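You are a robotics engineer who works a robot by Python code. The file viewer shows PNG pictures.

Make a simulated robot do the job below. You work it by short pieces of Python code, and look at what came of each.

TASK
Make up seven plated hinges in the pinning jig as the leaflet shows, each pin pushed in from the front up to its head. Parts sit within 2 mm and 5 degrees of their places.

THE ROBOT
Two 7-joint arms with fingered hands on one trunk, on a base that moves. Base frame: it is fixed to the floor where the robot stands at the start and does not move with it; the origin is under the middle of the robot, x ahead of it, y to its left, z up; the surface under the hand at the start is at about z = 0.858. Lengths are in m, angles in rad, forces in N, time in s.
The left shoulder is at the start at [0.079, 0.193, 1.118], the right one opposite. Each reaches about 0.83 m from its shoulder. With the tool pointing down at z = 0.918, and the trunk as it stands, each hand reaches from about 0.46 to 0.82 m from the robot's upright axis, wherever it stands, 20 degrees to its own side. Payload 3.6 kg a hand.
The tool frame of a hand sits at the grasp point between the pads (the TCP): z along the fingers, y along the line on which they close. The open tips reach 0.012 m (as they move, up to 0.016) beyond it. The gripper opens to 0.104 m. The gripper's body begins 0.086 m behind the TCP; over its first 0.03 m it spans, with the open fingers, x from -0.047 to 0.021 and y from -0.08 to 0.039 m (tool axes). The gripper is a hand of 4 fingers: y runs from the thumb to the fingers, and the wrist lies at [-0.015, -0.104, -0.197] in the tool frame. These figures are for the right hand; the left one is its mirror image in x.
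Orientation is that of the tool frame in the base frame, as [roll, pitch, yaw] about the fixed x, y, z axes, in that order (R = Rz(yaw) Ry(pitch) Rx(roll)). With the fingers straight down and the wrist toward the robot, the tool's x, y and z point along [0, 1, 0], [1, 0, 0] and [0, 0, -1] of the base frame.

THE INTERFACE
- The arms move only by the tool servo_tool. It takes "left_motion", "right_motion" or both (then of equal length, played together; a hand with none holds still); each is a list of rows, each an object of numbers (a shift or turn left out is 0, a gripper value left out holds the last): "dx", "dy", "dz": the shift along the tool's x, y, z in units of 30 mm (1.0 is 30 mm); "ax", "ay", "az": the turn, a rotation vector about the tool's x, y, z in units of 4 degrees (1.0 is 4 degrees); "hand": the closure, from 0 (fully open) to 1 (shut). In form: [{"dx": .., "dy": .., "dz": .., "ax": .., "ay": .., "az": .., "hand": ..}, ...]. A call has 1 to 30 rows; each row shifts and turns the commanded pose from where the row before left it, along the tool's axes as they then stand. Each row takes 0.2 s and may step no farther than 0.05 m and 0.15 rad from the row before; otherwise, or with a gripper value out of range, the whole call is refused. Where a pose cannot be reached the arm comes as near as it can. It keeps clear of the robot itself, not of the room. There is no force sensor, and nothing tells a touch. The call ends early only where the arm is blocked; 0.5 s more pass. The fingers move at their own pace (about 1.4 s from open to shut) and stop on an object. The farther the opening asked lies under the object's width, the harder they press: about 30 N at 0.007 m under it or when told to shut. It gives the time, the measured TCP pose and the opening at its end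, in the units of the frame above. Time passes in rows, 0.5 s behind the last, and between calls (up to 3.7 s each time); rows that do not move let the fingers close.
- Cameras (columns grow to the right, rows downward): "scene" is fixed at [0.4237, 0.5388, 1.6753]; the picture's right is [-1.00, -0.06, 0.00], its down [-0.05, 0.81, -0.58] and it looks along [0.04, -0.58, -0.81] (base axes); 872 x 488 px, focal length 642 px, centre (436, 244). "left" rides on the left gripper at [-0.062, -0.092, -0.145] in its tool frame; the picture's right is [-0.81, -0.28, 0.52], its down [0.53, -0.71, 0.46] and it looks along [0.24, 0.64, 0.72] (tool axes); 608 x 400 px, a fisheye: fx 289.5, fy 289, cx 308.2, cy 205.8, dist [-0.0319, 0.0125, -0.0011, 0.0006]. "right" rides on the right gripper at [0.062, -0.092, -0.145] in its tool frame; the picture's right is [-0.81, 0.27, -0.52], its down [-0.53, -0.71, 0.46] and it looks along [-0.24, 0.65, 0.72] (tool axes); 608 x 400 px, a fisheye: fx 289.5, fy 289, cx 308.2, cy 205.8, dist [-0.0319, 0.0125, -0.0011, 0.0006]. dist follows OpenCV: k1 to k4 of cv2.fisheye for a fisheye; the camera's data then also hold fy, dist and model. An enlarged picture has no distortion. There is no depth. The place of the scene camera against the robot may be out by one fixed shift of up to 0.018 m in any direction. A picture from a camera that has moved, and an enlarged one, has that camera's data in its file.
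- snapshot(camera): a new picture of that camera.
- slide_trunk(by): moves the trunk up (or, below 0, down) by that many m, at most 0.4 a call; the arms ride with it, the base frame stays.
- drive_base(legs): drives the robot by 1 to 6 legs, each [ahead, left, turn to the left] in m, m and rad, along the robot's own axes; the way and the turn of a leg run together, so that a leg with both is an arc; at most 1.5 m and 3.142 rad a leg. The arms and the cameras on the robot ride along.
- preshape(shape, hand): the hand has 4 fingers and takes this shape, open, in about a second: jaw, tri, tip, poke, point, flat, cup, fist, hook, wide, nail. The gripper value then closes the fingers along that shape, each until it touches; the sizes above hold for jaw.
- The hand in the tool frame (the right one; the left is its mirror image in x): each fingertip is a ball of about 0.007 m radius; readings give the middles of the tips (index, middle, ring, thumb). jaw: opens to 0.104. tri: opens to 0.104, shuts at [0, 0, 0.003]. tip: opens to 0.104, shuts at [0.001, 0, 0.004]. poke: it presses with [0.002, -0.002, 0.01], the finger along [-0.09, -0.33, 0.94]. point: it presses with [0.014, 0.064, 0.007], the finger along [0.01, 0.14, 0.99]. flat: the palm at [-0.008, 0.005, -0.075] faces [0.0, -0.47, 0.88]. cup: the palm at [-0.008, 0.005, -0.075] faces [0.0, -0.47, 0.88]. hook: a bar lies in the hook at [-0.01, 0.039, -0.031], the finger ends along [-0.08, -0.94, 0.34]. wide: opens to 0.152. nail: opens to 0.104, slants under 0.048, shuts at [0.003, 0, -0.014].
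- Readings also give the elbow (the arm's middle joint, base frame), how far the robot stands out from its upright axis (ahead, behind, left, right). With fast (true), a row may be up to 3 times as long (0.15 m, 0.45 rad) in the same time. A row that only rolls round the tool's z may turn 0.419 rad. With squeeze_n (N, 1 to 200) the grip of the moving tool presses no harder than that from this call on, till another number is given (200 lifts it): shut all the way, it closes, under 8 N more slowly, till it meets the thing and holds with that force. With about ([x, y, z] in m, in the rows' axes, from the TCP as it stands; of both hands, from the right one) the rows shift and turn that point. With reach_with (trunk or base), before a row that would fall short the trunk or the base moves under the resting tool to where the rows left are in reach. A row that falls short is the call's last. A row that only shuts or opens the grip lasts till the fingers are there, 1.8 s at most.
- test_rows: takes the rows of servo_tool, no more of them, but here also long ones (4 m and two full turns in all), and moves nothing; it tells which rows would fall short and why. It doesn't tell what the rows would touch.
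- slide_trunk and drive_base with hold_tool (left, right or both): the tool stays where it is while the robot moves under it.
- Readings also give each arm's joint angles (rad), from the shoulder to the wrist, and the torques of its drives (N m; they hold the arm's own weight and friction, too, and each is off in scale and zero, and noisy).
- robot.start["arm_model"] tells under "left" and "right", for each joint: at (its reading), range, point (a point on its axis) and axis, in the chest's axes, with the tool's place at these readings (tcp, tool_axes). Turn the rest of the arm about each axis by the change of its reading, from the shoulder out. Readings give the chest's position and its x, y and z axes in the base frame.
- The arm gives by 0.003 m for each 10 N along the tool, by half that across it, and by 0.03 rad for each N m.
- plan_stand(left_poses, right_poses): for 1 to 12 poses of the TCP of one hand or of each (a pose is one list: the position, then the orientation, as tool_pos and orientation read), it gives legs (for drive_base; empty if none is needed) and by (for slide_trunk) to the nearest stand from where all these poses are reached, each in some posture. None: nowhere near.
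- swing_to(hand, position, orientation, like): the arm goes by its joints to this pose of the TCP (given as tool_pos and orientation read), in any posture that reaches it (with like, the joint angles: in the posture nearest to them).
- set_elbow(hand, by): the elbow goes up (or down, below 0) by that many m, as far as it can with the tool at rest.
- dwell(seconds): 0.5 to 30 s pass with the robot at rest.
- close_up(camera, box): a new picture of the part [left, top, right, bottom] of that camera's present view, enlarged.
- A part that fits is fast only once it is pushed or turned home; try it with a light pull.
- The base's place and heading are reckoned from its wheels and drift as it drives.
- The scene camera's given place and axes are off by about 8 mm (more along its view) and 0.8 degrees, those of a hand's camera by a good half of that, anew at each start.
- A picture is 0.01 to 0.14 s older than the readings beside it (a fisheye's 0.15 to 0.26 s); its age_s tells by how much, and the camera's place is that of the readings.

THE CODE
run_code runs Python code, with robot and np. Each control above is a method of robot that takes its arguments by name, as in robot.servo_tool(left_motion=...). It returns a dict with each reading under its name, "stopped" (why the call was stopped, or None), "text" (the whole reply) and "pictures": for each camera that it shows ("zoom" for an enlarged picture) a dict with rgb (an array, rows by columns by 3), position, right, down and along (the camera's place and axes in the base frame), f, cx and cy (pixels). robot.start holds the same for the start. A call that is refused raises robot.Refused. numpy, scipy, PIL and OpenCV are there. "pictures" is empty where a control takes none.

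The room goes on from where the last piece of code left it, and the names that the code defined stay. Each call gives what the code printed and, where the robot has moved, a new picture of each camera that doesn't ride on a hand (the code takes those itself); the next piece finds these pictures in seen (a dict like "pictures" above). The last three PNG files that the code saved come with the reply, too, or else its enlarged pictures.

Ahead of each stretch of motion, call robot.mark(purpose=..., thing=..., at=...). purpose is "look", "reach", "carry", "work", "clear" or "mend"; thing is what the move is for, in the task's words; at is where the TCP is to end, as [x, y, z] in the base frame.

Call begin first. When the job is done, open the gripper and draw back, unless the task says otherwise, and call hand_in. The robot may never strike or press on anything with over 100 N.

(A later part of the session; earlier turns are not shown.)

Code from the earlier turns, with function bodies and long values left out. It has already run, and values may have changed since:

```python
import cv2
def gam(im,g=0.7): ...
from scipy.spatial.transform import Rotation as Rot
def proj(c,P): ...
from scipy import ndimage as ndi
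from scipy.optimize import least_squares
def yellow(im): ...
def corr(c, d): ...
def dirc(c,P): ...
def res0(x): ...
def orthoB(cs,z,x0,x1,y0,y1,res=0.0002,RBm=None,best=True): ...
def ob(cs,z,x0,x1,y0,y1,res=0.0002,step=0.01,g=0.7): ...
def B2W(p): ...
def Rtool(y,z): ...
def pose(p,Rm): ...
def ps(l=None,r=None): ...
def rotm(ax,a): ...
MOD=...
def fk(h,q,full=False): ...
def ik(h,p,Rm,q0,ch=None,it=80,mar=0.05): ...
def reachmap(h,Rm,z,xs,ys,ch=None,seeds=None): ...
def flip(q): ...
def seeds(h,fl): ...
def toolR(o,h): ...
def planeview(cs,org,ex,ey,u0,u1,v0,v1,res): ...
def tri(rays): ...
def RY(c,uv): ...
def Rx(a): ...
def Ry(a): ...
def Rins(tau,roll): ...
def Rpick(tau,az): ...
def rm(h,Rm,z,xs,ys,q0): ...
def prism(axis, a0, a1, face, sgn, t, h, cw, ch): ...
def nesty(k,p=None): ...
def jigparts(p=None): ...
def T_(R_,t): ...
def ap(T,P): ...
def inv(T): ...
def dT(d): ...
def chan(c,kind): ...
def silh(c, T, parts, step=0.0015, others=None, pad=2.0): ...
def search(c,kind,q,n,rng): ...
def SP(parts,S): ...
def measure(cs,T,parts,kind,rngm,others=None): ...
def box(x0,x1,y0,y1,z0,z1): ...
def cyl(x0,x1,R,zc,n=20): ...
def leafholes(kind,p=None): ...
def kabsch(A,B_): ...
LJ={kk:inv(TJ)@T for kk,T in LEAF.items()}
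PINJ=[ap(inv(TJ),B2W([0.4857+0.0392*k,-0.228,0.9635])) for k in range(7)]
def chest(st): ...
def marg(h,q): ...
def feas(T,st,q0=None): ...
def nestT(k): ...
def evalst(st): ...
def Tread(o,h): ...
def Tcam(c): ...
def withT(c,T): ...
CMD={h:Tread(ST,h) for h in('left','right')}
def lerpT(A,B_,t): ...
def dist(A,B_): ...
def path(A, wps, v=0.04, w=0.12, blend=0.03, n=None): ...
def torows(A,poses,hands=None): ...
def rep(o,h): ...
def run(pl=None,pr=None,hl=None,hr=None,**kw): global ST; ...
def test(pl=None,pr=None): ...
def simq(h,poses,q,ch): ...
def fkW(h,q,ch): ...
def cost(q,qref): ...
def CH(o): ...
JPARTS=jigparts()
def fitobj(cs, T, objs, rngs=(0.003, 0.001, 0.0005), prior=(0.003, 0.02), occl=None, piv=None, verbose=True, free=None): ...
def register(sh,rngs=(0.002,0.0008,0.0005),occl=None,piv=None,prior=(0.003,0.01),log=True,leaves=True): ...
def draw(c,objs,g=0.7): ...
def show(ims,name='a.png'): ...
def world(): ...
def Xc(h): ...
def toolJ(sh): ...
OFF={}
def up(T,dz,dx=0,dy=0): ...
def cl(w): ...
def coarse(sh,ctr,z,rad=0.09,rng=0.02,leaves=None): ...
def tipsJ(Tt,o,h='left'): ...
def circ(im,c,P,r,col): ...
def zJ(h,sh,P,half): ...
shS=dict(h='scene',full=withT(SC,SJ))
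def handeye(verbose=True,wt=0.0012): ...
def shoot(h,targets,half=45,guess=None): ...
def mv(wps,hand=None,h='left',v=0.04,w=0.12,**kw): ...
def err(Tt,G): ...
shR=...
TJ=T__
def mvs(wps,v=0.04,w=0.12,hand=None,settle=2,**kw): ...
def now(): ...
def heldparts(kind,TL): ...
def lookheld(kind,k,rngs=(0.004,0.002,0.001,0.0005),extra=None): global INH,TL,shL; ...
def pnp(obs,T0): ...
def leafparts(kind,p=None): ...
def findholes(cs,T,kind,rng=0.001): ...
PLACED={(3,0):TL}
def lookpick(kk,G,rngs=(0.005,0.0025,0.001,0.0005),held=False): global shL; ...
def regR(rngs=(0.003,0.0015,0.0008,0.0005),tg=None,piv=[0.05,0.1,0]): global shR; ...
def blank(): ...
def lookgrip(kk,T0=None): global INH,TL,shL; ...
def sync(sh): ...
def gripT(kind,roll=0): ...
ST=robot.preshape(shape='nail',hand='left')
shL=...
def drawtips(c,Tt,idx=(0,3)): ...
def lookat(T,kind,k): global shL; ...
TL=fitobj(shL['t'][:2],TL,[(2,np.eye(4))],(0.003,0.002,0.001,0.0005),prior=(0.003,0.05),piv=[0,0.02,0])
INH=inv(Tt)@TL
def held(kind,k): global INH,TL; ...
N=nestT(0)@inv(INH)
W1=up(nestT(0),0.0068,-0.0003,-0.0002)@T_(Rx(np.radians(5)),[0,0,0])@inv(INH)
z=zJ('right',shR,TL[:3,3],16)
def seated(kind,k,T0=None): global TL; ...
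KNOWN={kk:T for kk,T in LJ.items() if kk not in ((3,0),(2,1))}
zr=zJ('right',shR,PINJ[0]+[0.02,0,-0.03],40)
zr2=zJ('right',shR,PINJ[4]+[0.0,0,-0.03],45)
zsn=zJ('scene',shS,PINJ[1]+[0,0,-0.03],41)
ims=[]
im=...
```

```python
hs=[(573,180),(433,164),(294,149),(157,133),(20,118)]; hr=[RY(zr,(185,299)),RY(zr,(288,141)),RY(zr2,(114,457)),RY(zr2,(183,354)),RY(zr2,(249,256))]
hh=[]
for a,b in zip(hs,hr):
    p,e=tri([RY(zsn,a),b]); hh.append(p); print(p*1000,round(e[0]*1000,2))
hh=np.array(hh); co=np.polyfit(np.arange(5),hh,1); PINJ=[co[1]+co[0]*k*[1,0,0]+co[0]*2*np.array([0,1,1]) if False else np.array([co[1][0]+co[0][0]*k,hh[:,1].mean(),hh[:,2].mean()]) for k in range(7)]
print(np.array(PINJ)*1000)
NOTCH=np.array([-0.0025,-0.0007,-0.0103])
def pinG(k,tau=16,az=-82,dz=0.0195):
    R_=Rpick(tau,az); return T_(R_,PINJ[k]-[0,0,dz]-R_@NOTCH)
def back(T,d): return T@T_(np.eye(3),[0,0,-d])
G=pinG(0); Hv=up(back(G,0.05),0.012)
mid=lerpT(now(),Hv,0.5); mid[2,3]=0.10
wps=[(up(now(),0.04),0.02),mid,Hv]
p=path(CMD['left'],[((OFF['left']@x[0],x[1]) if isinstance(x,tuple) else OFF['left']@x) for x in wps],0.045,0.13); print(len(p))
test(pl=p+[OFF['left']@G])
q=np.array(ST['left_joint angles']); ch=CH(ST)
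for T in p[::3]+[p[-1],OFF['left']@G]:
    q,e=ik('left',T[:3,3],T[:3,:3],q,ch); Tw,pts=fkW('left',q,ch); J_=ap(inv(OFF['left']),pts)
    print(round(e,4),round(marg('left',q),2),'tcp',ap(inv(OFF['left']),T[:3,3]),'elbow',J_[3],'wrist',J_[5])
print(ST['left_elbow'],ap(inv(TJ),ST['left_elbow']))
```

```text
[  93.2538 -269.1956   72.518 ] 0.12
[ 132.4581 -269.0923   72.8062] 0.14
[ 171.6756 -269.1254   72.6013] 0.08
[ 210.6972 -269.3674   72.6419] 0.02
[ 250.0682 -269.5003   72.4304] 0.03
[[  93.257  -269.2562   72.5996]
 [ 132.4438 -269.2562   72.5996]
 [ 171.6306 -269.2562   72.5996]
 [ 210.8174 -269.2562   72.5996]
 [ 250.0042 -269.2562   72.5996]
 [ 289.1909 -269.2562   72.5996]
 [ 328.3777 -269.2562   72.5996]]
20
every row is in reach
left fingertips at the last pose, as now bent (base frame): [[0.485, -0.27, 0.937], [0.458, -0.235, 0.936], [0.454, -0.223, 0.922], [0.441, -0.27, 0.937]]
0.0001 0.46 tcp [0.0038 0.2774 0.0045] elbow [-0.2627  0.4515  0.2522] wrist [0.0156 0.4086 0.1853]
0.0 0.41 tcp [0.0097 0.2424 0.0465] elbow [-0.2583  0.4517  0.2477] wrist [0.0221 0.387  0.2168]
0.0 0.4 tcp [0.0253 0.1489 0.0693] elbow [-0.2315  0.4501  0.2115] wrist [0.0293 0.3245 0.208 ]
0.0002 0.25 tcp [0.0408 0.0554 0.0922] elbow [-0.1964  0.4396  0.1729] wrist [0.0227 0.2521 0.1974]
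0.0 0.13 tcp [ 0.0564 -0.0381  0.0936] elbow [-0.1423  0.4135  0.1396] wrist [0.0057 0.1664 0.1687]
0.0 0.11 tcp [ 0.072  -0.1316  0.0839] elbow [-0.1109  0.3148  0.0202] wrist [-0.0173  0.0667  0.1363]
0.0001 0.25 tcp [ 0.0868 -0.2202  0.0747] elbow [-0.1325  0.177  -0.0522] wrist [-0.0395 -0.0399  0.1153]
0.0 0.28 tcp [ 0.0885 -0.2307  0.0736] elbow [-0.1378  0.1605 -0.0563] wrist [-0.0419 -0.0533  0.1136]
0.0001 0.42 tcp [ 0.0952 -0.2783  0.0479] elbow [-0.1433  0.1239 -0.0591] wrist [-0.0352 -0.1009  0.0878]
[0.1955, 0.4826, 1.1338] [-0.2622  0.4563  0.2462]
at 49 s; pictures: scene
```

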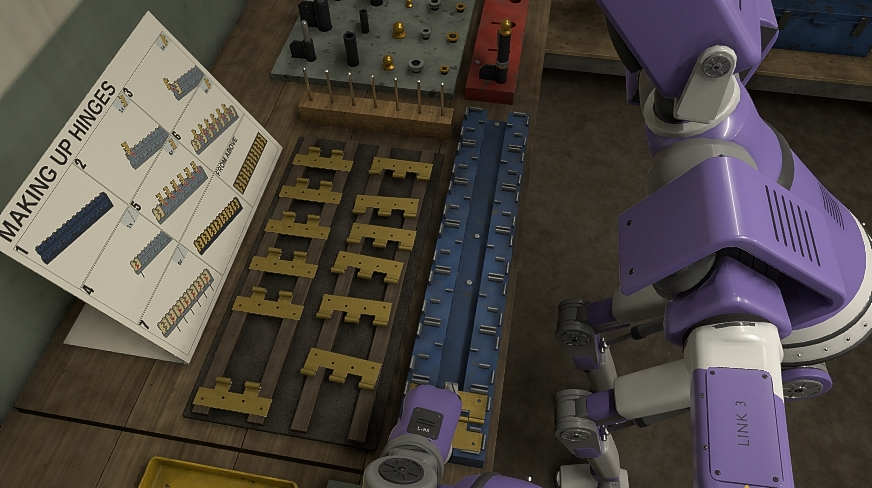

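```python
def ikE(T,q0,ch,zel,wel=0.3):
    m=MOD['left']; lo,hi=m['rng'][:,0]+0.03,m['rng'][:,1]-0.03
    def rs(q):
        Tw,pts=fkW('left',q,ch); D=inv(T)@Tw
        return np.r_[D[:3,3]*100,Rot.from_matrix(D[:3,:3]).as_rotvec()*25,(pts[3][2]-zel)*wel*10,(q-q0)*0.003]
    s=least_squares(rs,np.clip(q0,lo+1e-4,hi-1e-4),bounds=(lo,hi)); return s.x,np.linalg.norm(s.fun[:6])/100
def clearance(pts):
    # forearm egg and wrist drum against the jig (jig frame)
    out=[]
    for t,r in ((0,0.055),(0.2,0.055),(0.35,0.058),(0.5,0.055),(0.7,0.045),(1,0.06)):
        p=pts[5]*(1-t)+pts[3]*t; d=np.array([max(-0.06-p[0],0),max(p[2]-0.012,0)]); out.append(np.linalg.norm(d)-r)
    return min(out)
qq=q.copy()
for az in (-82,-90):
  G=pinG(0,az=az); qq=q.copy()
  for zel in (0.84,0.88,0.92,0.96,1.0,1.04,1.08,1.12):
    qq,e=ikE(OFF['left']@G,qq,ch,zel); Tw,pts=fkW('left',qq,ch); J_=ap(inv(OFF['left']),pts)
    print(az,zel,round(e,4),np.round(qq,2),'elbow',J_[3],'clear',round(clearance(J_),3))
```

```text
-82 0.84 0.0 [ 1.01  0.09 -1.1   2.06 -0.15 -0.95  1.98] elbow [-0.1124  0.1447 -0.0445] clear -0.038
-82 0.88 0.0 [ 1.25  0.18 -1.31  2.06 -0.19 -0.99  2.3 ] elbow [-0.058   0.1725 -0.0043] clear -0.06
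-82 0.92 0.0 [ 1.44  0.21 -1.47  2.06 -0.21 -1.04  2.54] elbow [-0.0214  0.1835  0.0358] clear -0.036
-82 0.96 0.0 [ 1.61  0.22 -1.62  2.06 -0.21 -1.07  2.74] elbow [0.0056 0.1854 0.0759] clear 0.004
-82 1.0 0.0 [ 1.76  0.2  -1.76  2.06 -0.21 -1.11  2.92] elbow [0.0256 0.1807 0.116 ] clear 0.021
-82 1.04 0.0 [ 1.81  0.19 -1.8   2.06 -0.21 -1.12  2.97] elbow [0.0302 0.1783 0.1275] clear 0.021
-82 1.08 0.0001 [ 1.81  0.19 -1.8   2.06 -0.21 -1.12  2.97] elbow [0.0303 0.1782 0.1276] clear 0.021
-82 1.12 0.0002 [ 1.81  0.19 -1.8   2.06 -0.21 -1.12  2.97] elbow [0.0303 0.1782 0.1277] clear 0.021
-90 0.84 0.0 [ 1.    0.11 -1.01  2.03  0.11 -0.84  1.76] elbow [-0.1128  0.1515 -0.0445] clear -0.045
-90 0.88 0.0 [ 1.23  0.22 -1.23  2.03  0.01 -0.82  2.13] elbow [-0.0605  0.1851 -0.0044] clear -0.059
-90 0.92 0.0 [ 1.42  0.27 -1.41  2.03 -0.07 -0.83  2.4 ] elbow [-0.025   0.1997  0.0357] clear -0.036
-90 0.96 0.0 [ 1.6   0.28 -1.57  2.03 -0.13 -0.85  2.64] elbow [0.0016 0.2043 0.0759] clear 0.004
-90 1.0 0.0 [ 1.76  0.27 -1.72  2.03 -0.18 -0.87  2.86] elbow [0.0218 0.2016 0.116 ] clear 0.021
-90 1.04 0.0 [ 1.84  0.25 -1.81  2.03 -0.21 -0.89  2.97] elbow [0.0308 0.1973 0.1386] clear 0.021
-90 1.08 0.0001 [ 1.84  0.25 -1.81  2.03 -0.21 -0.89  2.97] elbow [0.0308 0.1973 0.1388] clear 0.021
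-90 1.12 0.0002 [ 1.84  0.25 -1.81  2.03 -0.2  -0.89  2.97] elbow [0.0308 0.1973 0.1389] clear 0.021
at 49 s; pictures: none, as the robot has not moved
```

```python
G=pinG(0,tau=18,az=-88); Hv=up(back(G,0.045),0.012)
qG,e=ikE(OFF['left']@G,qq,ch,1.01); qH,e2=ikE(OFF['left']@Hv,qG,ch,1.03); print(qG,qH,e,e2)
S0=up(now(),0.055)
q0,_=ik('left',(OFF['left']@S0)[:3,3],(OFF['left']@S0)[:3,:3],np.array(ST['left_joint angles']),ch); print(q0)
for t in np.linspace(0,1,9):
    Tw,pts=fkW('left',q0*(1-t)+qH*t,ch); J_=ap(inv(OFF['left']),pts); hb=ap(inv(OFF['left'])@Tw,box(-0.024,0.047,-0.06,0.06,-0.12,-0.005))
    print(round(t,2),'tcp',ap(inv(OFF['left']),Tw[:3,3]),'hand low',hb[:,2].min().round(3),'elbow',J_[3],'clear',round(clearance(J_),3))
# the same by rows, elbow kept near its last place
q=q0.copy()
for T in path(OFF['left']@S0,[OFF['left']@Hv],0.045,0.13)[::2]:
    Tw,pts=fkW('left',q,ch); q,e=ikE(T,q,ch,1.06); Tw,pts=fkW('left',q,ch); print(round(e,4),np.round(q,2),ap(inv(OFF['left']),pts[3]))
```

```text
[ 1.7942  0.2434 -1.748   2.0471 -0.1426 -0.9531  2.8575] [ 1.8507  0.388  -1.7242  2.1932 -0.0823 -0.9455  2.8339] 1.694028134390333e-09 1.2265160413800557e-09
[ 1.1734  1.7122 -0.703   1.9393  2.4444 -1.3228 -1.5883]
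0.0 tcp [0.0038 0.2774 0.053 ] hand low 0.047 elbow [-0.2693  0.4505  0.2629] clear 0.167
0.12 tcp [ 0.0085  0.2617 -0.0058] hand low -0.011 elbow [-0.2387  0.4511  0.2201] clear 0.121
0.25 tcp [ 0.0275  0.2288 -0.0498] hand low -0.07 elbow [-0.2019  0.4426  0.1836] clear 0.087
0.38 tcp [ 0.0591  0.1794 -0.0789] hand low -0.104 elbow [-0.1609  0.4254  0.1551] clear 0.065
0.5 tcp [ 0.0983  0.1138 -0.0903] hand low -0.111 elbow [-0.1183  0.4002  0.1357] clear 0.054
0.62 tcp [ 0.1354  0.0332 -0.0793] hand low -0.095 elbow [-0.0764  0.3677  0.1256] clear 0.05
0.75 tcp [ 0.1558 -0.0587 -0.0437] hand low -0.064 elbow [-0.0377  0.3291  0.1245] clear 0.05
0.88 tcp [ 0.1444 -0.1529  0.0115] hand low -0.025 elbow [-0.0044  0.2856  0.1318] clear 0.053
1.0 tcp [ 0.0928 -0.2355  0.0734] hand low 0.03 elbow [0.0217 0.2386 0.1459] clear 0.053
0.0 [ 2.94  1.68 -2.32  1.95  2.31 -1.43 -1.39] [-0.2658  0.4514  0.2075]
0.0001 [ 2.94  1.58 -2.43  2.03  2.42 -1.19 -1.19] [-0.2451  0.4517  0.2264]
0.0 [ 0.92  1.38 -0.37  2.11  2.28 -1.07 -0.79] [-0.2218  0.4444  0.1743]
0.0 [ 1.31  1.34 -0.85  2.2   2.24 -0.77 -0.5 ] [-0.194   0.4394  0.1744]
0.0 [ 1.61  1.24 -1.26  2.27  2.03 -0.46 -0.08] [-0.1557  0.4279  0.1746]
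0.0 [ 1.8   1.07 -1.54  2.32  1.07 -0.23  1.09] [-0.1043  0.4032  0.1749]
0.0 [ 1.9   0.83 -1.72  2.32  0.04 -0.45  2.35] [-0.0442  0.3561  0.1753]
0.0 [ 1.95  0.54 -1.81  2.26 -0.12 -0.78  2.8 ] [0.0092 0.2838 0.1757]
0.0 [ 1.96  0.37 -1.83  2.19 -0.11 -0.96  2.97] [0.0306 0.233  0.1751]
at 49 s; pictures: none, as the robot has not moved
```

```python
Hi=up(Hv,0.05)
robot.mark(purpose='reach',thing='pin',at=list(map(float,(OFF['left']@G)[:3,3])))
mid=lerpT(now(),Hi,0.35); mid[2,3]=0.11
wps=[(up(now(),0.04),0.02),mid,Hi]
p=path(CMD['left'],[((OFF['left']@x[0],x[1]) if isinstance(x,tuple) else OFF['left']@x) for x in wps],0.045,0.125); print(len(p))
t=test(pl=p)
if 'every row' in t:
    run(pl=p+[p[-1]]*2,hl=[None]*4+[cl(0.018)])
    print(ST['left_joint angles'],ST['left_elbow'],ap(inv(TJ),ST['left_elbow']),ST['chest position'])
    shL=shoot('left',[PINJ[1]-[0,0,0.03]],[70])
    show([gam(shL['full']['rgb']),draw(shL['t'][0],world())])
```

```text
20
every row is in reach
left fingertips at the last pose, as now bent (base frame): [[0.489, -0.23, 1.013], [0.466, -0.192, 1.013], [0.464, -0.18, 1.0], [0.445, -0.225, 1.013]]
time_s: 54.1
left_tool_pos: [0.4732, -0.1404, 1.0044]
left_orientation: [2.755, 1.03, 0.928]
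left_grip_width: 0.0179
left_shape: nail
left_fingertips: [[-0.0021, 0.0179, -0.0127], [0.0091, -0.0045, -0.0467], [0.0254, -0.0074, -0.055], [-0.0021, -0.0169, -0.0149]]
left_joint angles: [1.384, 0.675, -0.974, 2.356, 0.658, -0.799, 1.604]
left_joint torques: [10.65, 1.82, 5.95, 1.82, -0.27, 0.79, 0.01]
left_elbow: [0.3693, 0.331, 0.955]
right_tool_pos: [0.2958, -0.4038, 1.0848]
right_orientation: [-2.806, -0.939, 1.584]
right_grip_width: 0.0341
right_shape: nail
right_fingertips: [[0.0021, 0.0237, -0.0151], [-0.0086, -0.0044, -0.0476], [-0.0265, -0.007, -0.0551], [0.0016, -0.0249, -0.0146]]
right_joint angles: [2.264, 1.958, -1.381, 1.824, -0.579, 1.637, -3.011]
right_joint torques: [1.36, -2.69, 5.66, 0.54, 0.98, -0.46, -0.05]
right_elbow: [0.0036, -0.5023, 1.1067]
left joints allow a turn about the tool's z of: [6.283, -1.745]
trunk travel left (down, up): [-0.35, 0.187]
robot x, y, heading: [0.0555, -0.0154, -0.081]
stands out: [0.483, 0.273, 0.443, 0.634]
chest position: [0.1223, -0.0182, 1.1284]
chest axes: [[0.8483, -0.0722, -0.5246], [0.0847, 0.9964, -0.0001], [0.5227, -0.0443, 0.8514]]
stopped in row 18 (left hand): the arm was blocked; the commanded pose is now the measured one
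left t=54.1 J [  87.3094 -129.0991  115.0857] err mm [ 8.02 99.86 -1.77] deg [  8.52 -13.33 -11.81] w 0.0179 stopped stopped in row 18 (left hand): the arm was blocked; the commanded pose is now the measured one
[1.384, 0.675, -0.974, 2.356, 0.658, -0.799, 1.604] [0.3693, 0.331, 0.955] [-0.0719  0.3267  0.0668] [0.1223, -0.0182, 1.1284]
at 54 s; pictures: scene, a.png
```

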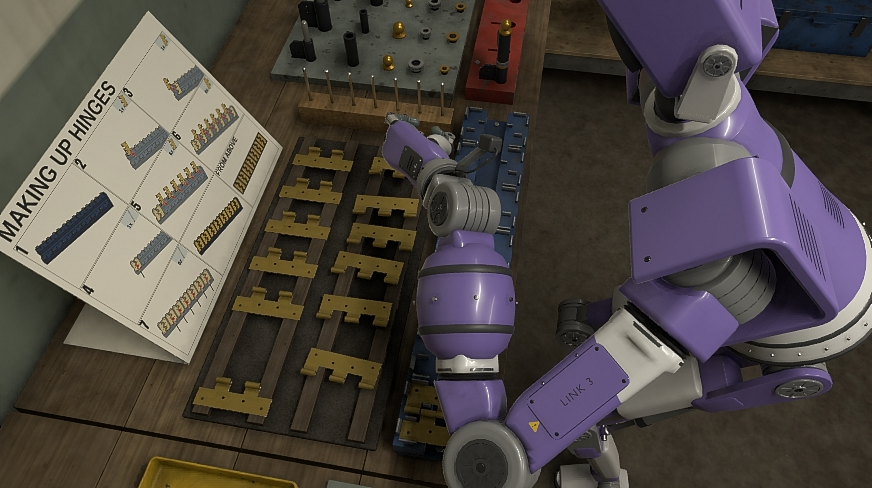

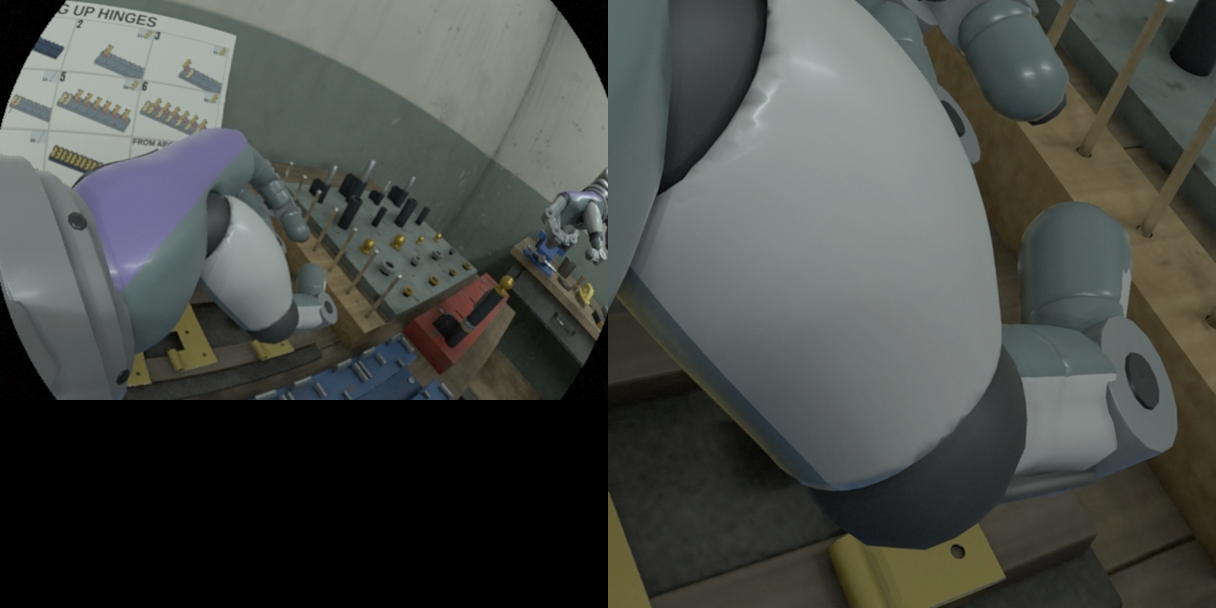

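```python
CMD['left']=Tread(ST,'left')
regR()
z=zJ('right',shR,[0,nesty(0),0.01],22); zsn=zJ('scene',shS,[0,nesty(0),0.0],41)
for kind in (3,2):
    T=fitobj([z,zsn],PLACED[kind,0],[(kind,np.eye(4))],(0.002,0.001,0.0005),prior=(0.003,0.05)); err(T,nestT(0))
show([draw(z,world()),draw(zsn,world())])
show([gam(shR['full']['rgb']),gam(zJ('right',shR,[-0.07,0.3,0.05],45)['rgb'])],'b.png')
```

```text
fit n=4108 holes=33 med=0.052mm d [-0.01  0.12 -1.03] [-0.01 -0.01 -0.05] bias [0.02 0.03]
  fit n=102 holes=1 med=0.032mm d [ 0.01  0.07 -0.07] [-0.14  0.09  0.32] bias [0.03 0.  ]
  at [  0.17 255.29  -0.04] off goal mm [ 0.17 -0.29 -0.04] deg [0.3  0.14 0.24]
  fit n=117 holes=2 med=0.047mm d [-0.05  0.63  1.48] [-2.   -0.04 -0.04] bias [0.14 0.  ]
  at [ -0.32 255.9    1.19] off goal mm [-0.32  0.32  1.19] deg [-2.19 -0.03 -0.21]
at 54 s; pictures: a.png, b.png
```

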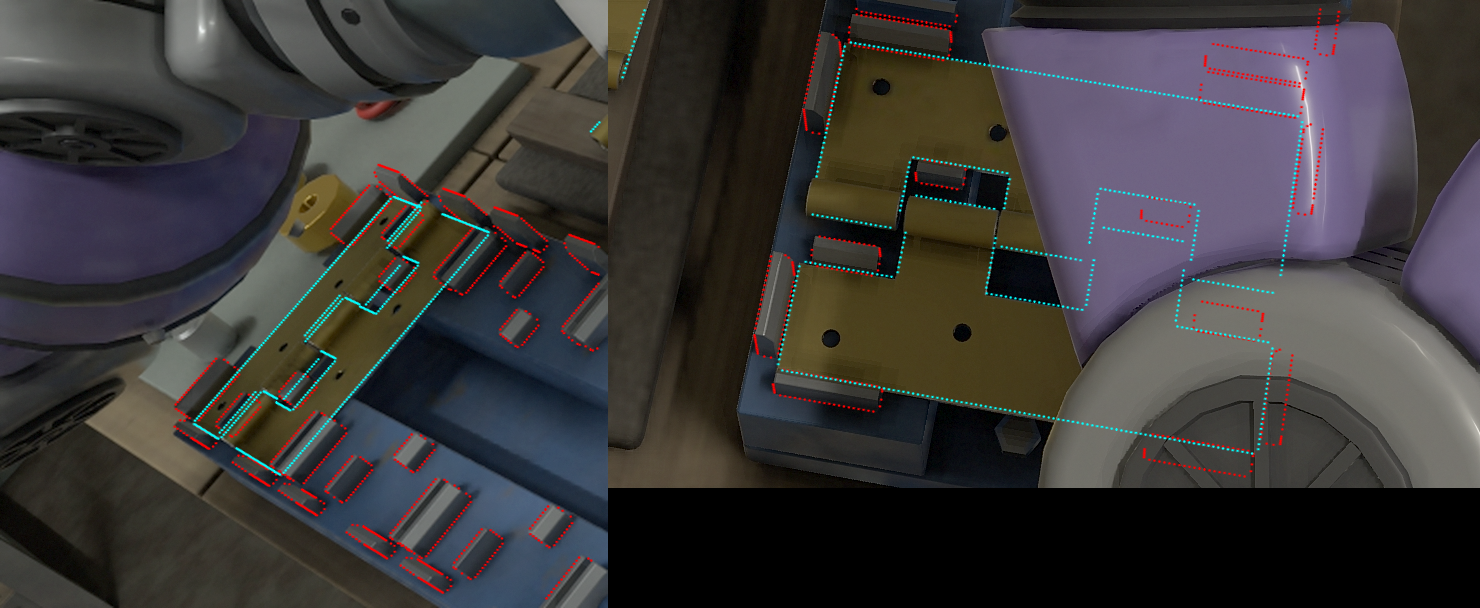

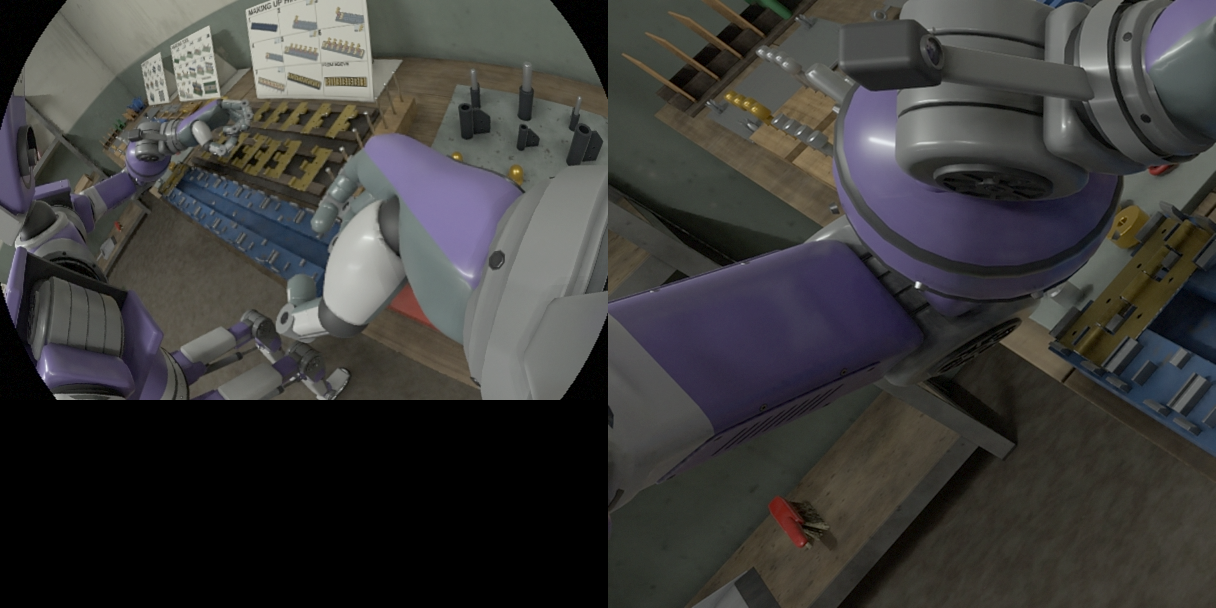

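```python
def simpath(p,q,ch,A=None,sub=3,w=None):
    out=[]; A=A if A is not None else p[0]
    for T in p:
        for s_ in range(1,sub+1):
            Ti=lerpT(A,T,s_/sub); q,e=ik('left',Ti[:3,3],Ti[:3,:3],q,ch,mar=0.02)
        A=T; Tw,pts=fkW('left',q,ch); out.append((q.copy(),e,ap(inv(TJ),pts),ap(inv(TJ),Tw[:3,3])))
    return out
def clearance(pts):
    out=[]
    for t,r in ((0,0.055),(0.2,0.055),(0.35,0.06),(0.5,0.057),(0.7,0.05),(1,0.072)):
        p=pts[5]*(1-t)+pts[3]*t; d=np.array([max(-0.06-p[0],0),max(p[2]-0.012,0)]); out.append(np.linalg.norm(d)-r)
    return min(out)
qs=np.array([1.1734,1.7122,-0.703,1.9393,2.4444,-1.3228,-1.5883])
for q_,e,J_,tc in simpath(p,qs,ch)[8:]: print(np.round(q_,2),round(e,4),'tcp',np.round(tc,3),'elbow',np.round(J_[3],3),round(clearance(J_),3))
print(ST['left_joint angles'])
```

```text
[ 1.31  1.34 -0.66  2.19  2.27 -0.92 -0.42] 0.0 tcp [0.035 0.091 0.105] elbow [-0.198  0.446  0.179] 0.136
[ 1.34  1.28 -0.72  2.24  2.16 -0.82 -0.22] 0.0 tcp [0.04  0.06  0.107] elbow [-0.183  0.44   0.167] 0.125
[ 1.38  1.22 -0.79  2.28  2.01 -0.71  0.01] 0.0 tcp [0.046 0.028 0.108] elbow [-0.167  0.433  0.156] 0.108
[ 1.43  1.15 -0.87  2.31  1.81 -0.62  0.3 ] 0.0 tcp [ 0.051 -0.003  0.109] elbow [-0.149  0.424  0.147] 0.09
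[ 1.47  1.07 -0.95  2.34  1.53 -0.56  0.64] 0.0 tcp [ 0.057 -0.035  0.11 ] elbow [-0.129  0.411  0.137] 0.071
[ 1.45  0.96 -0.97  2.37  1.22 -0.58  1.01] 0.0 tcp [ 0.062 -0.066  0.111] elbow [-0.108  0.391  0.117] 0.043
[ 1.39  0.82 -0.94  2.38  0.95 -0.68  1.3 ] 0.0 tcp [ 0.068 -0.098  0.112] elbow [-0.09   0.362  0.086] 0.008
[ 1.33  0.66 -0.92  2.37  0.74 -0.81  1.49] 0.0 tcp [ 0.074 -0.129  0.113] elbow [-0.076  0.324  0.054] -0.027
[ 1.28  0.51 -0.92  2.35  0.56 -0.93  1.64] 0.0 tcp [ 0.079 -0.161  0.114] elbow [-0.068  0.282  0.027] -0.055
[ 1.24  0.35 -0.94  2.31  0.41 -1.03  1.75] 0.0 tcp [ 0.085 -0.192  0.115] elbow [-0.065  0.236  0.005] -0.067
[ 1.2   0.23 -0.95  2.27  0.28 -1.1   1.83] 0.0 tcp [ 0.089 -0.219  0.116] elbow [-0.066  0.197 -0.009] -0.066
[ 1.19  0.18 -0.96  2.25  0.23 -1.13  1.86] 0.0 tcp [ 0.091 -0.229  0.117] elbow [-0.068  0.182 -0.013] -0.064
[1.384, 0.675, -0.974, 2.356, 0.658, -0.799, 1.604]
at 54 s; pictures: none, as the robot has not moved
```

```python
ch=CH(ST); qn=np.array(ST['left_joint angles'])
OFF['left']=TJ.copy()   # commanded pose was reset to the reading
for by in (0.08,0.11,0.14,0.17):
    q1,e=ikE(CMD['left'],qn,ch,ST['left_elbow'][2]+by)
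    pp_=path(CMD['left'],[OFF['left']@Hv,OFF['left']@G],0.03,0.1)
    S=simpath(pp_,q1,ch,CMD['left'])
    print(by,np.round(q1,2),'->',np.round(S[-1][0],2),'err',max(s[1] for s in S).round(4),'elbow',np.round(S[-1][2][3],3),'min clear',min(clearance(s[2]) for s in S).round(3))
```

```text
0.08 [ 1.75  0.79 -1.38  2.36  0.44 -0.63  2.02] -> [ 1.38  0.21 -1.35  2.03 -0.05 -0.91  2.3 ] err 0.0002 elbow [-0.034  0.19   0.023] min clear -0.061
0.11 [ 1.89  0.8  -1.53  2.36  0.33 -0.59  2.2 ] -> [ 1.51  0.23 -1.47  2.03 -0.08 -0.92  2.48] err 0.0002 elbow [-0.012  0.197  0.052] min clear -0.032
0.14 [ 2.04  0.8  -1.69  2.36  0.2  -0.56  2.39] -> [ 1.64  0.24 -1.6   2.03 -0.11 -0.93  2.66] err 0.0002 elbow [0.008 0.199 0.085] min clear 0.001
0.17 [ 2.19  0.78 -1.85  2.36  0.06 -0.54  2.6 ] -> [ 1.79  0.23 -1.73  2.03 -0.14 -0.95  2.84] err 0.0002 elbow [0.025 0.195 0.122] min clear 0.027
at 54 s; pictures: none, as the robot has not moved
```

```python
_run=run
def run(*a,**k):
    o=_run(*a,**k)
    if o['stopped']:
        for h in CMD:
            if h in str(o['stopped']): CMD[h]=Tread(o,h)
    return o
robot.mark(purpose='mend',thing='pin',at=list(map(float,CMD['left'][:3,3])))
ST=robot.set_elbow(hand='left',by=0.17); print(ST['stopped'],ST['left_joint angles'],ST['left_elbow'],ST['left_tool_pos'])
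def check(p,verbose=True):
    S=simpath(p,np.array(ST['left_joint angles']),CH(ST),CMD['left'])
    e=max(s[1] for s in S); c=min(clearance(s[2]) for s in S); m=min(marg('left',s[0]) for s in S)
    if verbose: print('  sim: rows',len(p),'err %.4f clear %.3f margin %.2f'%(e,c,m),'q',np.round(S[-1][0],2),'elbow',np.round(S[-1][2][3],3))
    return e<0.001 and c>0.015
def plan(wps,v=0.04,w=0.12): return path(CMD['left'],[((OFF['left']@x[0],x[1]) if isinstance(x,tuple) else OFF['left']@x) for x in wps],v,w)
p=plan([Hv],0.03,0.1)
if check(plan([Hv,G],0.03,0.1)):
    robot.mark(purpose='reach',thing='pin',at=list(map(float,(OFF['left']@G)[:3,3])))
    run(pl=p+[p[-1]]*2); print(ST['left_joint angles'],ap(inv(TJ),ST['left_elbow']))
    shL=shoot('left',[PINJ[1]-[0,0,0.03],[0.02,-0.26,0]],[75,50]); regR()
    z=zJ('right',shR,PINJ[0]+[0,0.03,-0.02],45)
    show([gam(shL['full']['rgb']),draw(shL['t'][0],world())]); show([draw(shL['t'][1],world()),gam(z['rgb'])],'b.png')
```

```text
None [2.201, 0.78, -1.843, 2.36, 0.082, -0.543, 2.594] [0.4081, 0.353, 1.1269] [0.4734, -0.1401, 1.0045]
  sim: rows 8 err 0.0002 clear 0.027 margin 0.16 q [ 1.8   0.23 -1.73  2.03 -0.12 -0.95  2.84] elbow [0.025 0.195 0.121]
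left t=57.7 J [  92.4588 -233.3402   73.2847] err mm [-0.06  2.16 -0.16] deg [ 0.24 -0.2  -0.05] w 0.0179 stopped None
[1.667, 0.38, -1.536, 2.183, -0.014, -0.942, 2.587] [-0.0018  0.244   0.0973]
  fit n=2251 holes=17 med=0.059mm d [ 0.22 -0.72  0.03] [-0.    0.02 -0.05] bias [0.02 0.03]
at 58 s; pictures: scene, a.png, b.png
```

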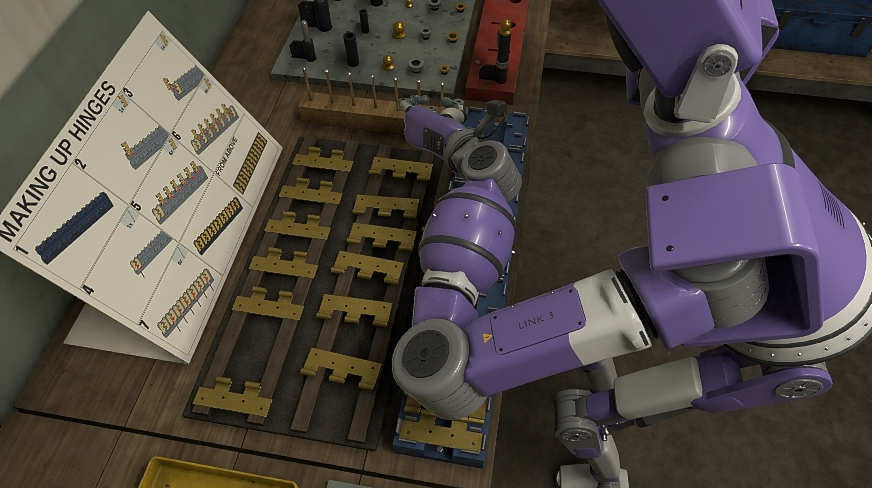

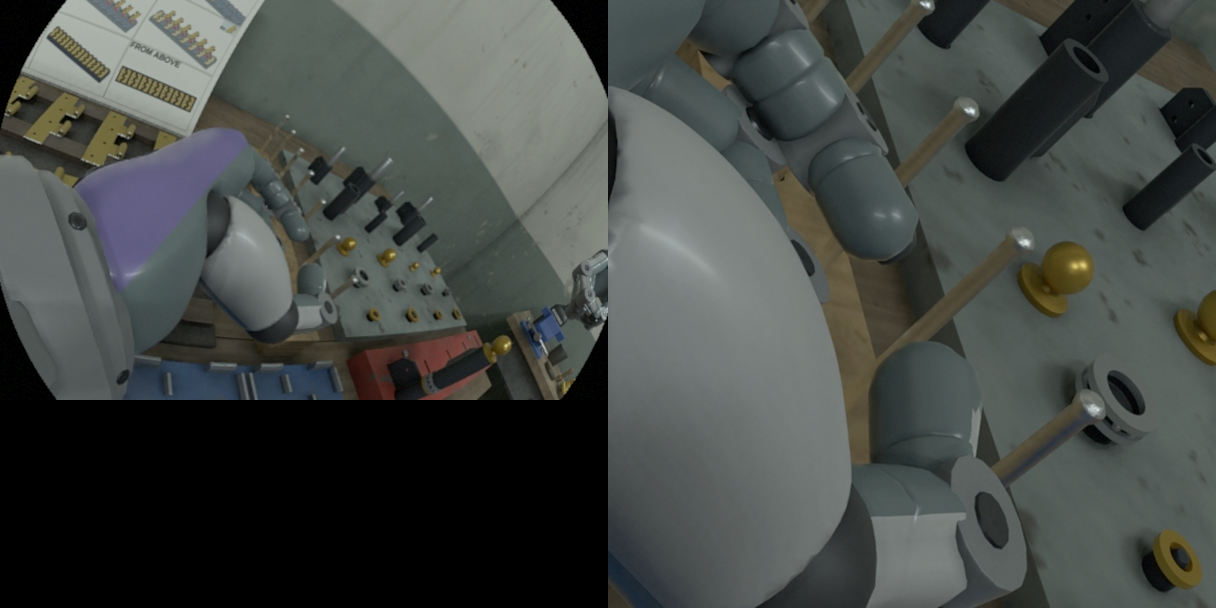

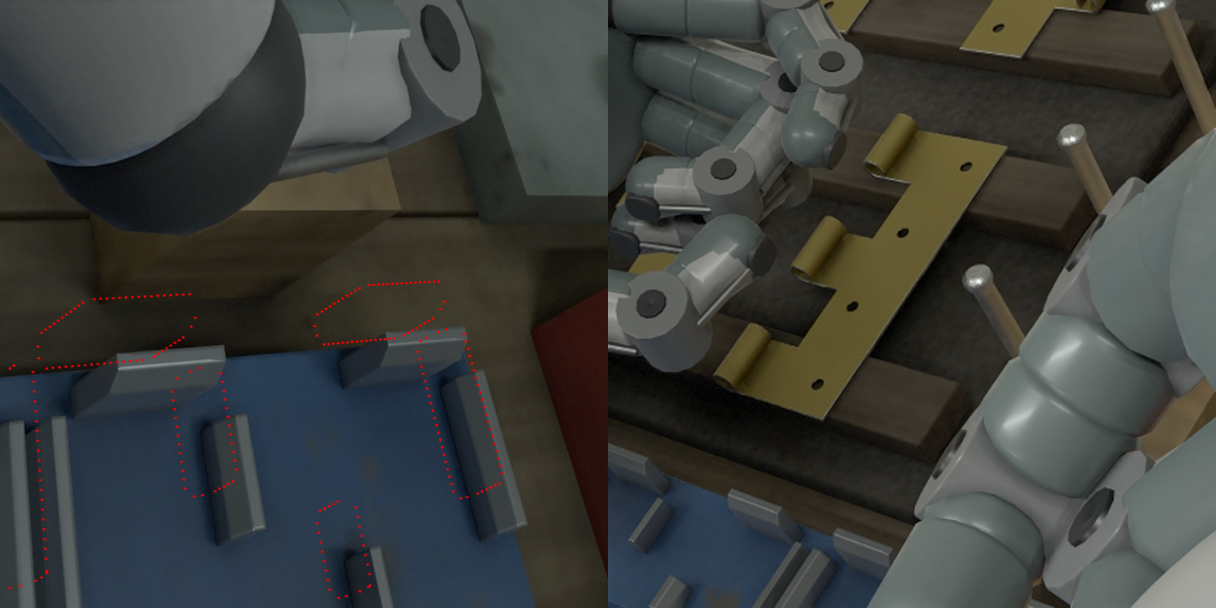

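```python
CHLOG=[(0.0,ST['chest position'],ST['chest axes'],ST['robot x, y, heading'])]
robot.mark(purpose='reach',thing='pin',at=list(map(float,CMD['left'][:3,3])))
ST=robot.slide_trunk(by=0.12,hold_tool='both'); print(ST['text'])
CHLOG.append((0.12,ST['chest position'],ST['chest axes'],ST['robot x, y, heading']))
rep(ST,'left'); rep(ST,'right'); print(ap(inv(TJ),ST['left_elbow']))
```

```text
time_s: 59.9
left_tool_pos: [0.4656, -0.2466, 0.963]
left_orientation: [-3.141, 1.254, 1.488]
left_grip_width: 0.0179
left_shape: nail
left_fingertips: [[-0.0021, 0.0179, -0.0127], [0.0091, -0.0045, -0.0467], [0.0254, -0.0074, -0.055], [-0.0021, -0.0169, -0.0149]]
left_joint angles: [1.335, 0.379, -1.609, 1.925, -0.311, -0.695, 2.709]
left_joint torques: [12.17, -1.27, 6.5, 3.15, -0.6, 0.0, -0.02]
left_elbow: [0.3809, 0.2406, 1.0382]
right_tool_pos: [0.2962, -0.403, 1.0833]
right_orientation: [-2.802, -0.942, 1.58]
right_grip_width: 0.0341
right_shape: nail
right_fingertips: [[0.0021, 0.0237, -0.0151], [-0.0086, -0.0044, -0.0476], [-0.0265, -0.007, -0.0551], [0.0016, -0.0249, -0.0146]]
right_joint angles: [2.902, 2.075, -2.14, 1.817, -0.927, 1.705, -3.012]
right_joint torques: [1.75, -11.67, 5.52, 2.76, 1.07, -0.42, 0.01]
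right_elbow: [0.0139, -0.4903, 1.1104]
right hand out of reach, approached as far as the arm can: row 1
trunk travel left (down, up): [-0.453, 0.083]
robot x, y, heading: [0.0555, -0.0153, -0.08]
stands out: [0.484, 0.26, 0.336, 0.632]
chest position: [0.0981, -0.0156, 1.2283]
chest axes: [[0.916, -0.0775, -0.3936], [0.0843, 0.9964, 0.0], [0.3922, -0.0332, 0.9193]]
left t=59.9 J [  92.2995 -235.3739   73.4813] err mm [-0.46  0.16  0.04] deg [0.27 0.09 0.04] w 0.0179 stopped None
right t=59.9 J [ -57.1157 -411.0036  193.7258] err mm [ 0.2  -0.88 -0.97] deg [ 0.05 -0.06 -0.18] w 0.0341 stopped None
[-0.0495  0.2382  0.1498]
at 60 s; pictures: scene
```

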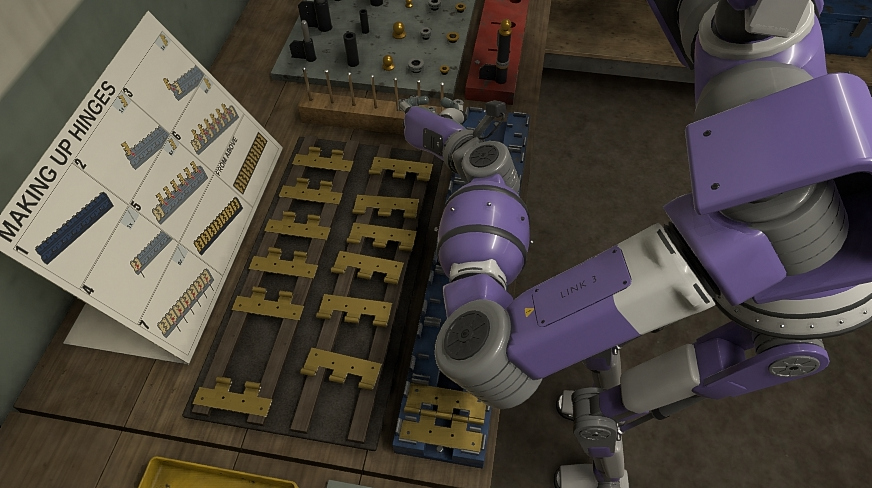

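```python
def repose(sh,Tc): sh['full']=withT(sh['full'],Tc); sh['t']=[withT(t,Tc) for t in sh['t']]
def coarse3(sh,rng=0.015):
    # translation search on the yellow and blue masks of the full picture
    c=sh['full']; f=c['rgb'].astype(np.float32); Y=cv2.GaussianBlur(np.clip((f[...,0]+f[...,1])/2-f[...,2]-18,0,15)/15,(0,0),0.8); Bl=cv2.GaussianBlur(np.clip(f[...,2]-f[...,0]-8,0,12)/12,(0,0),0.8)
    g=np.array([(x,y) for x in np.arange(-0.047,0.048,0.006) for y in np.arange(-0.006,0.043,0.002)])
    P=[];Wt=[]
    for kk,T in KNOWN.items():
        sg=-1 if kk[0]==3 else 1; P.append(ap(T,np.c_[g[:,0],sg*g[:,1],np.full(len(g),0.0015)])); Wt.append(np.where((g[:,1]>0.013)&(g[:,1]<0.0364),1.0,np.where(g[:,1]>0.0364,-2.0,0)))
    P=np.vstack(P); Wt=np.concatenate(Wt)
    PG=JPARTS.mean(1); PB=np.array([(x,y,0) for x in(-0.054,-0.025,0.025,0.054) for y in np.arange(-0.3,0.3,0.004)]); PO=np.array([(x,y,0) for x in(-0.060,0.060) for y in np.arange(-0.3,0.3,0.004)])
    def samp(im,Pp):
        uv=proj(c,Pp); return ndi.map_coordinates(im,[uv[:,1],uv[:,0]],order=1)
    def score(d): return (samp(Y,P+d)*Wt).sum()*0.3+samp(Bl,PB+d).sum()-2*samp(Bl,PO+d).sum()-6*samp(Bl,PG+d).sum()
    best=np.zeros(3)
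    for st,r in ((0.003,rng),(0.001,0.003)):
        ax=np.arange(-r,r+1e-6,st); C=[best+np.array(d) for d in np.stack(np.meshgrid(ax,ax,ax),-1).reshape(-1,3)]
        best=C[int(np.argmax([score(d) for d in C]))]
    repose(sh,T_(np.eye(3),-best)@Tcam(c)); print('  coarse',best*1000)
def lookpin(k,crs=True):
    global shL
    p=PINJ[k]
    shL=shoot('left',[p+[0.015,0,-0.015],[0.035,-0.25,0],[0.035,-0.17,0],[0.27,-0.14,-0.014],[0.27,-0.05,-0.014]],[70,50,50,45,45])
    if crs: coarse3(shL,0.012)
    register(shL,(0.004,0.002,0.001,0.0005) if crs else (0.003,0.0015,0.0008,0.0005),piv=p,prior=(0.004,0.015)); sync(shL)
    c=shL['t'][0]; im=drawtips(c,toolJ(shL))
    for q_ in PINJ: circ(im,c,q_,0.0032,(255,0,0))
    return [im,draw(shL['t'][1],world())]
ims=lookpin(0); err(toolJ(shL),G); show(ims)
```

```text
coarse [-5. -7. -4.]
  fit n=530 holes=9 med=0.046mm d [0.23 0.47 0.49] [-0.15  0.28 -0.12] bias [0.05 0.  ]
  at [  97.45 -228.95   77.08] off goal mm [ 3.17 49.3  29.54] deg [ 0.15 -0.28  0.12]
at 60 s; pictures: a.png
```

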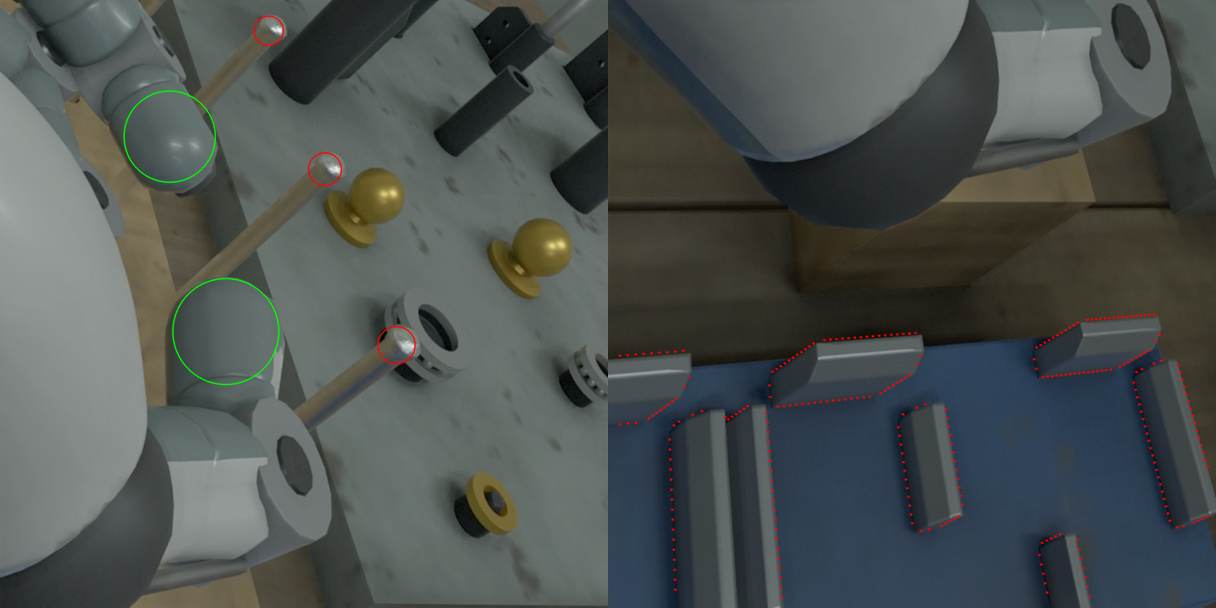

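```python
p=plan([back(G,0.02),(G,0.01)],0.02)
if check(p):
    run(pl=p+[p[-1]]*2); print(ST['left_joint angles'],ap(inv(TJ),ST['left_elbow']))
    ims=lookpin(0,False); err(toolJ(shL),G); print('pin in tool',ap(inv(toolJ(shL)),PINJ[0]-[0,0,0.0195])*1000)
    regR(tg=[[0.0,-0.16,0],[0.0,-0.24,0],[0.13,-0.1,-0.014],[0.27,-0.1,-0.014],[0.27,0.1,-0.014]])
    z=zJ('right',shR,PINJ[0]+[0,0.005,-0.015],28)
    show([ims[0],drawtips(z,toolJ(shL))])
```

```text
sim: rows 6 err 0.0001 clear 0.024 margin 0.27 q [ 1.26  0.21 -1.61  1.74 -0.39 -0.68  2.73] elbow [-0.055  0.189  0.127]
left t=61.5 J [  88.4755 -284.6182   44.8975] err mm [-0.85  0.34  0.84] deg [ 0.37 -0.3   0.16] w 0.0179 stopped None
[1.141, 0.211, -1.485, 1.733, -0.346, -0.63, 2.55] [-0.0809  0.1883  0.1085]
  fit n=704 holes=11 med=0.076mm d [-0.64 -0.31 -2.28] [-0.15  0.4  -0.07] bias [0.05 0.06]
  at [  95.08 -277.88   49.81] off goal mm [0.81 0.37 2.27] deg [ 0.15 -0.4   0.07]
pin in tool [-0.4345 -1.4902 -9.2766]
  fit n=1943 holes=28 med=0.041mm d [0.12 0.13 0.47] [ 0.03 -0.01 -0.01] bias [0.02 0.04]
at 62 s; pictures: scene, a.png
```

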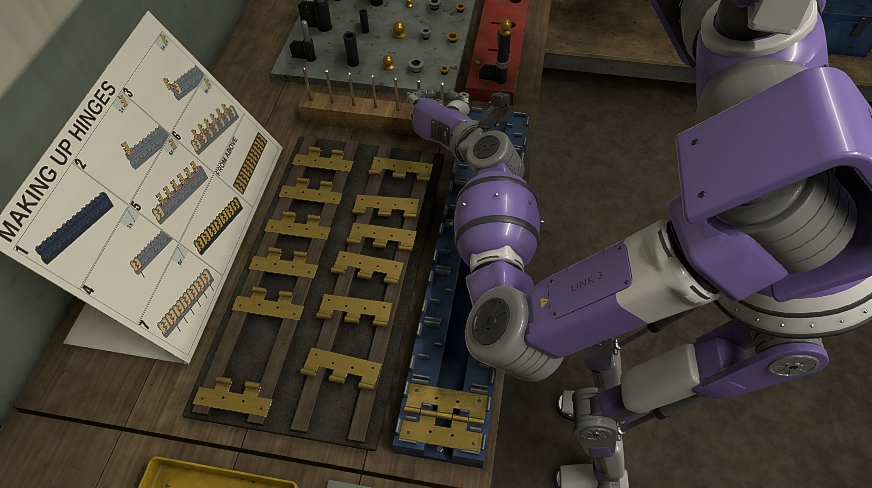

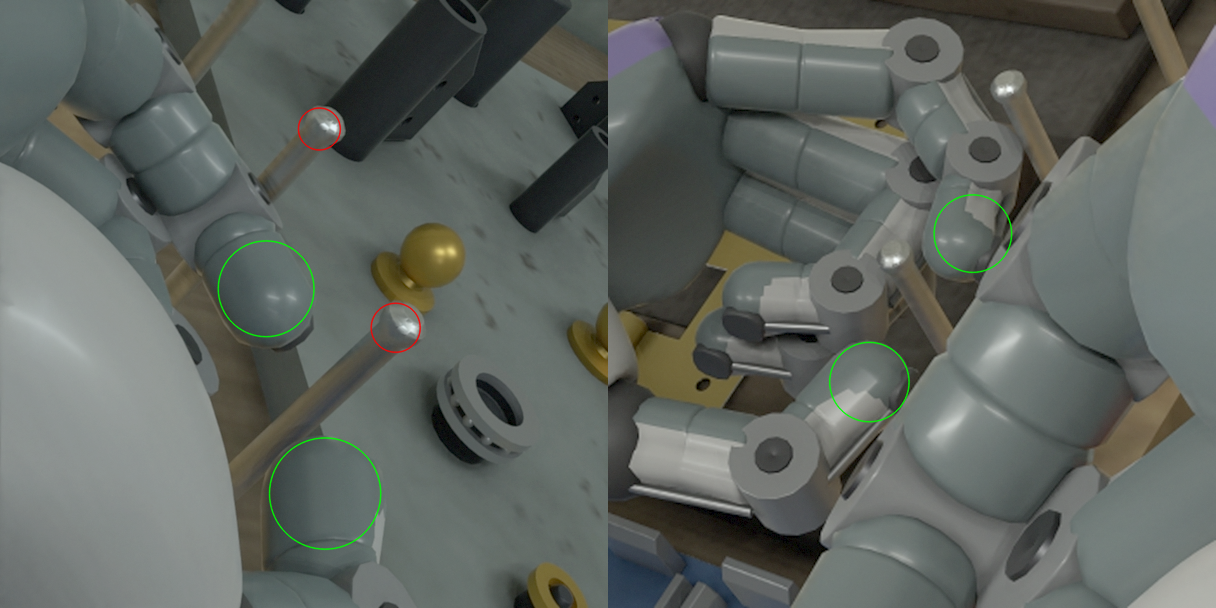

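```python
Tg=OFF['left']@up(now(),-0.0012,-0.0006,-0.0003)
run(pl=[Tg]*5,hl=[None,1.0,None,None,None],squeeze_n=8); print(ST['left_fingertips'])
ims=lookpin(0,False); err(toolJ(shL),G)
z=zJ('right',shR,PINJ[0]+[0,0.0,-0.015],22); zl=zJ('left',shL,ap(toolJ(shL),NOTCH),45)
show([drawtips(zl,toolJ(shL)),gam(z['rgb'],0.6)])
```

```text
left t=64.2 J [  89.8917 -283.8423   43.7964] err mm [1.29 1.17 0.94] deg [ 0.38 -0.21  0.16] w 0.0002 stopped None
[[-0.0045, 0.0033, -0.013], [0.0074, -0.0042, -0.0576], [0.0249, -0.0056, -0.0656], [-0.0033, -0.0106, -0.0149]]
  fit n=717 holes=11 med=0.071mm d [-0.6  -0.96  0.03] [-0.02 -0.01 -0.05] bias [0.04 0.07]
  at [  95.08 -277.21   48.58] off goal mm [0.81 1.04 1.04] deg [ 0.16 -0.38  0.12]
at 64 s; pictures: scene, a.png
```

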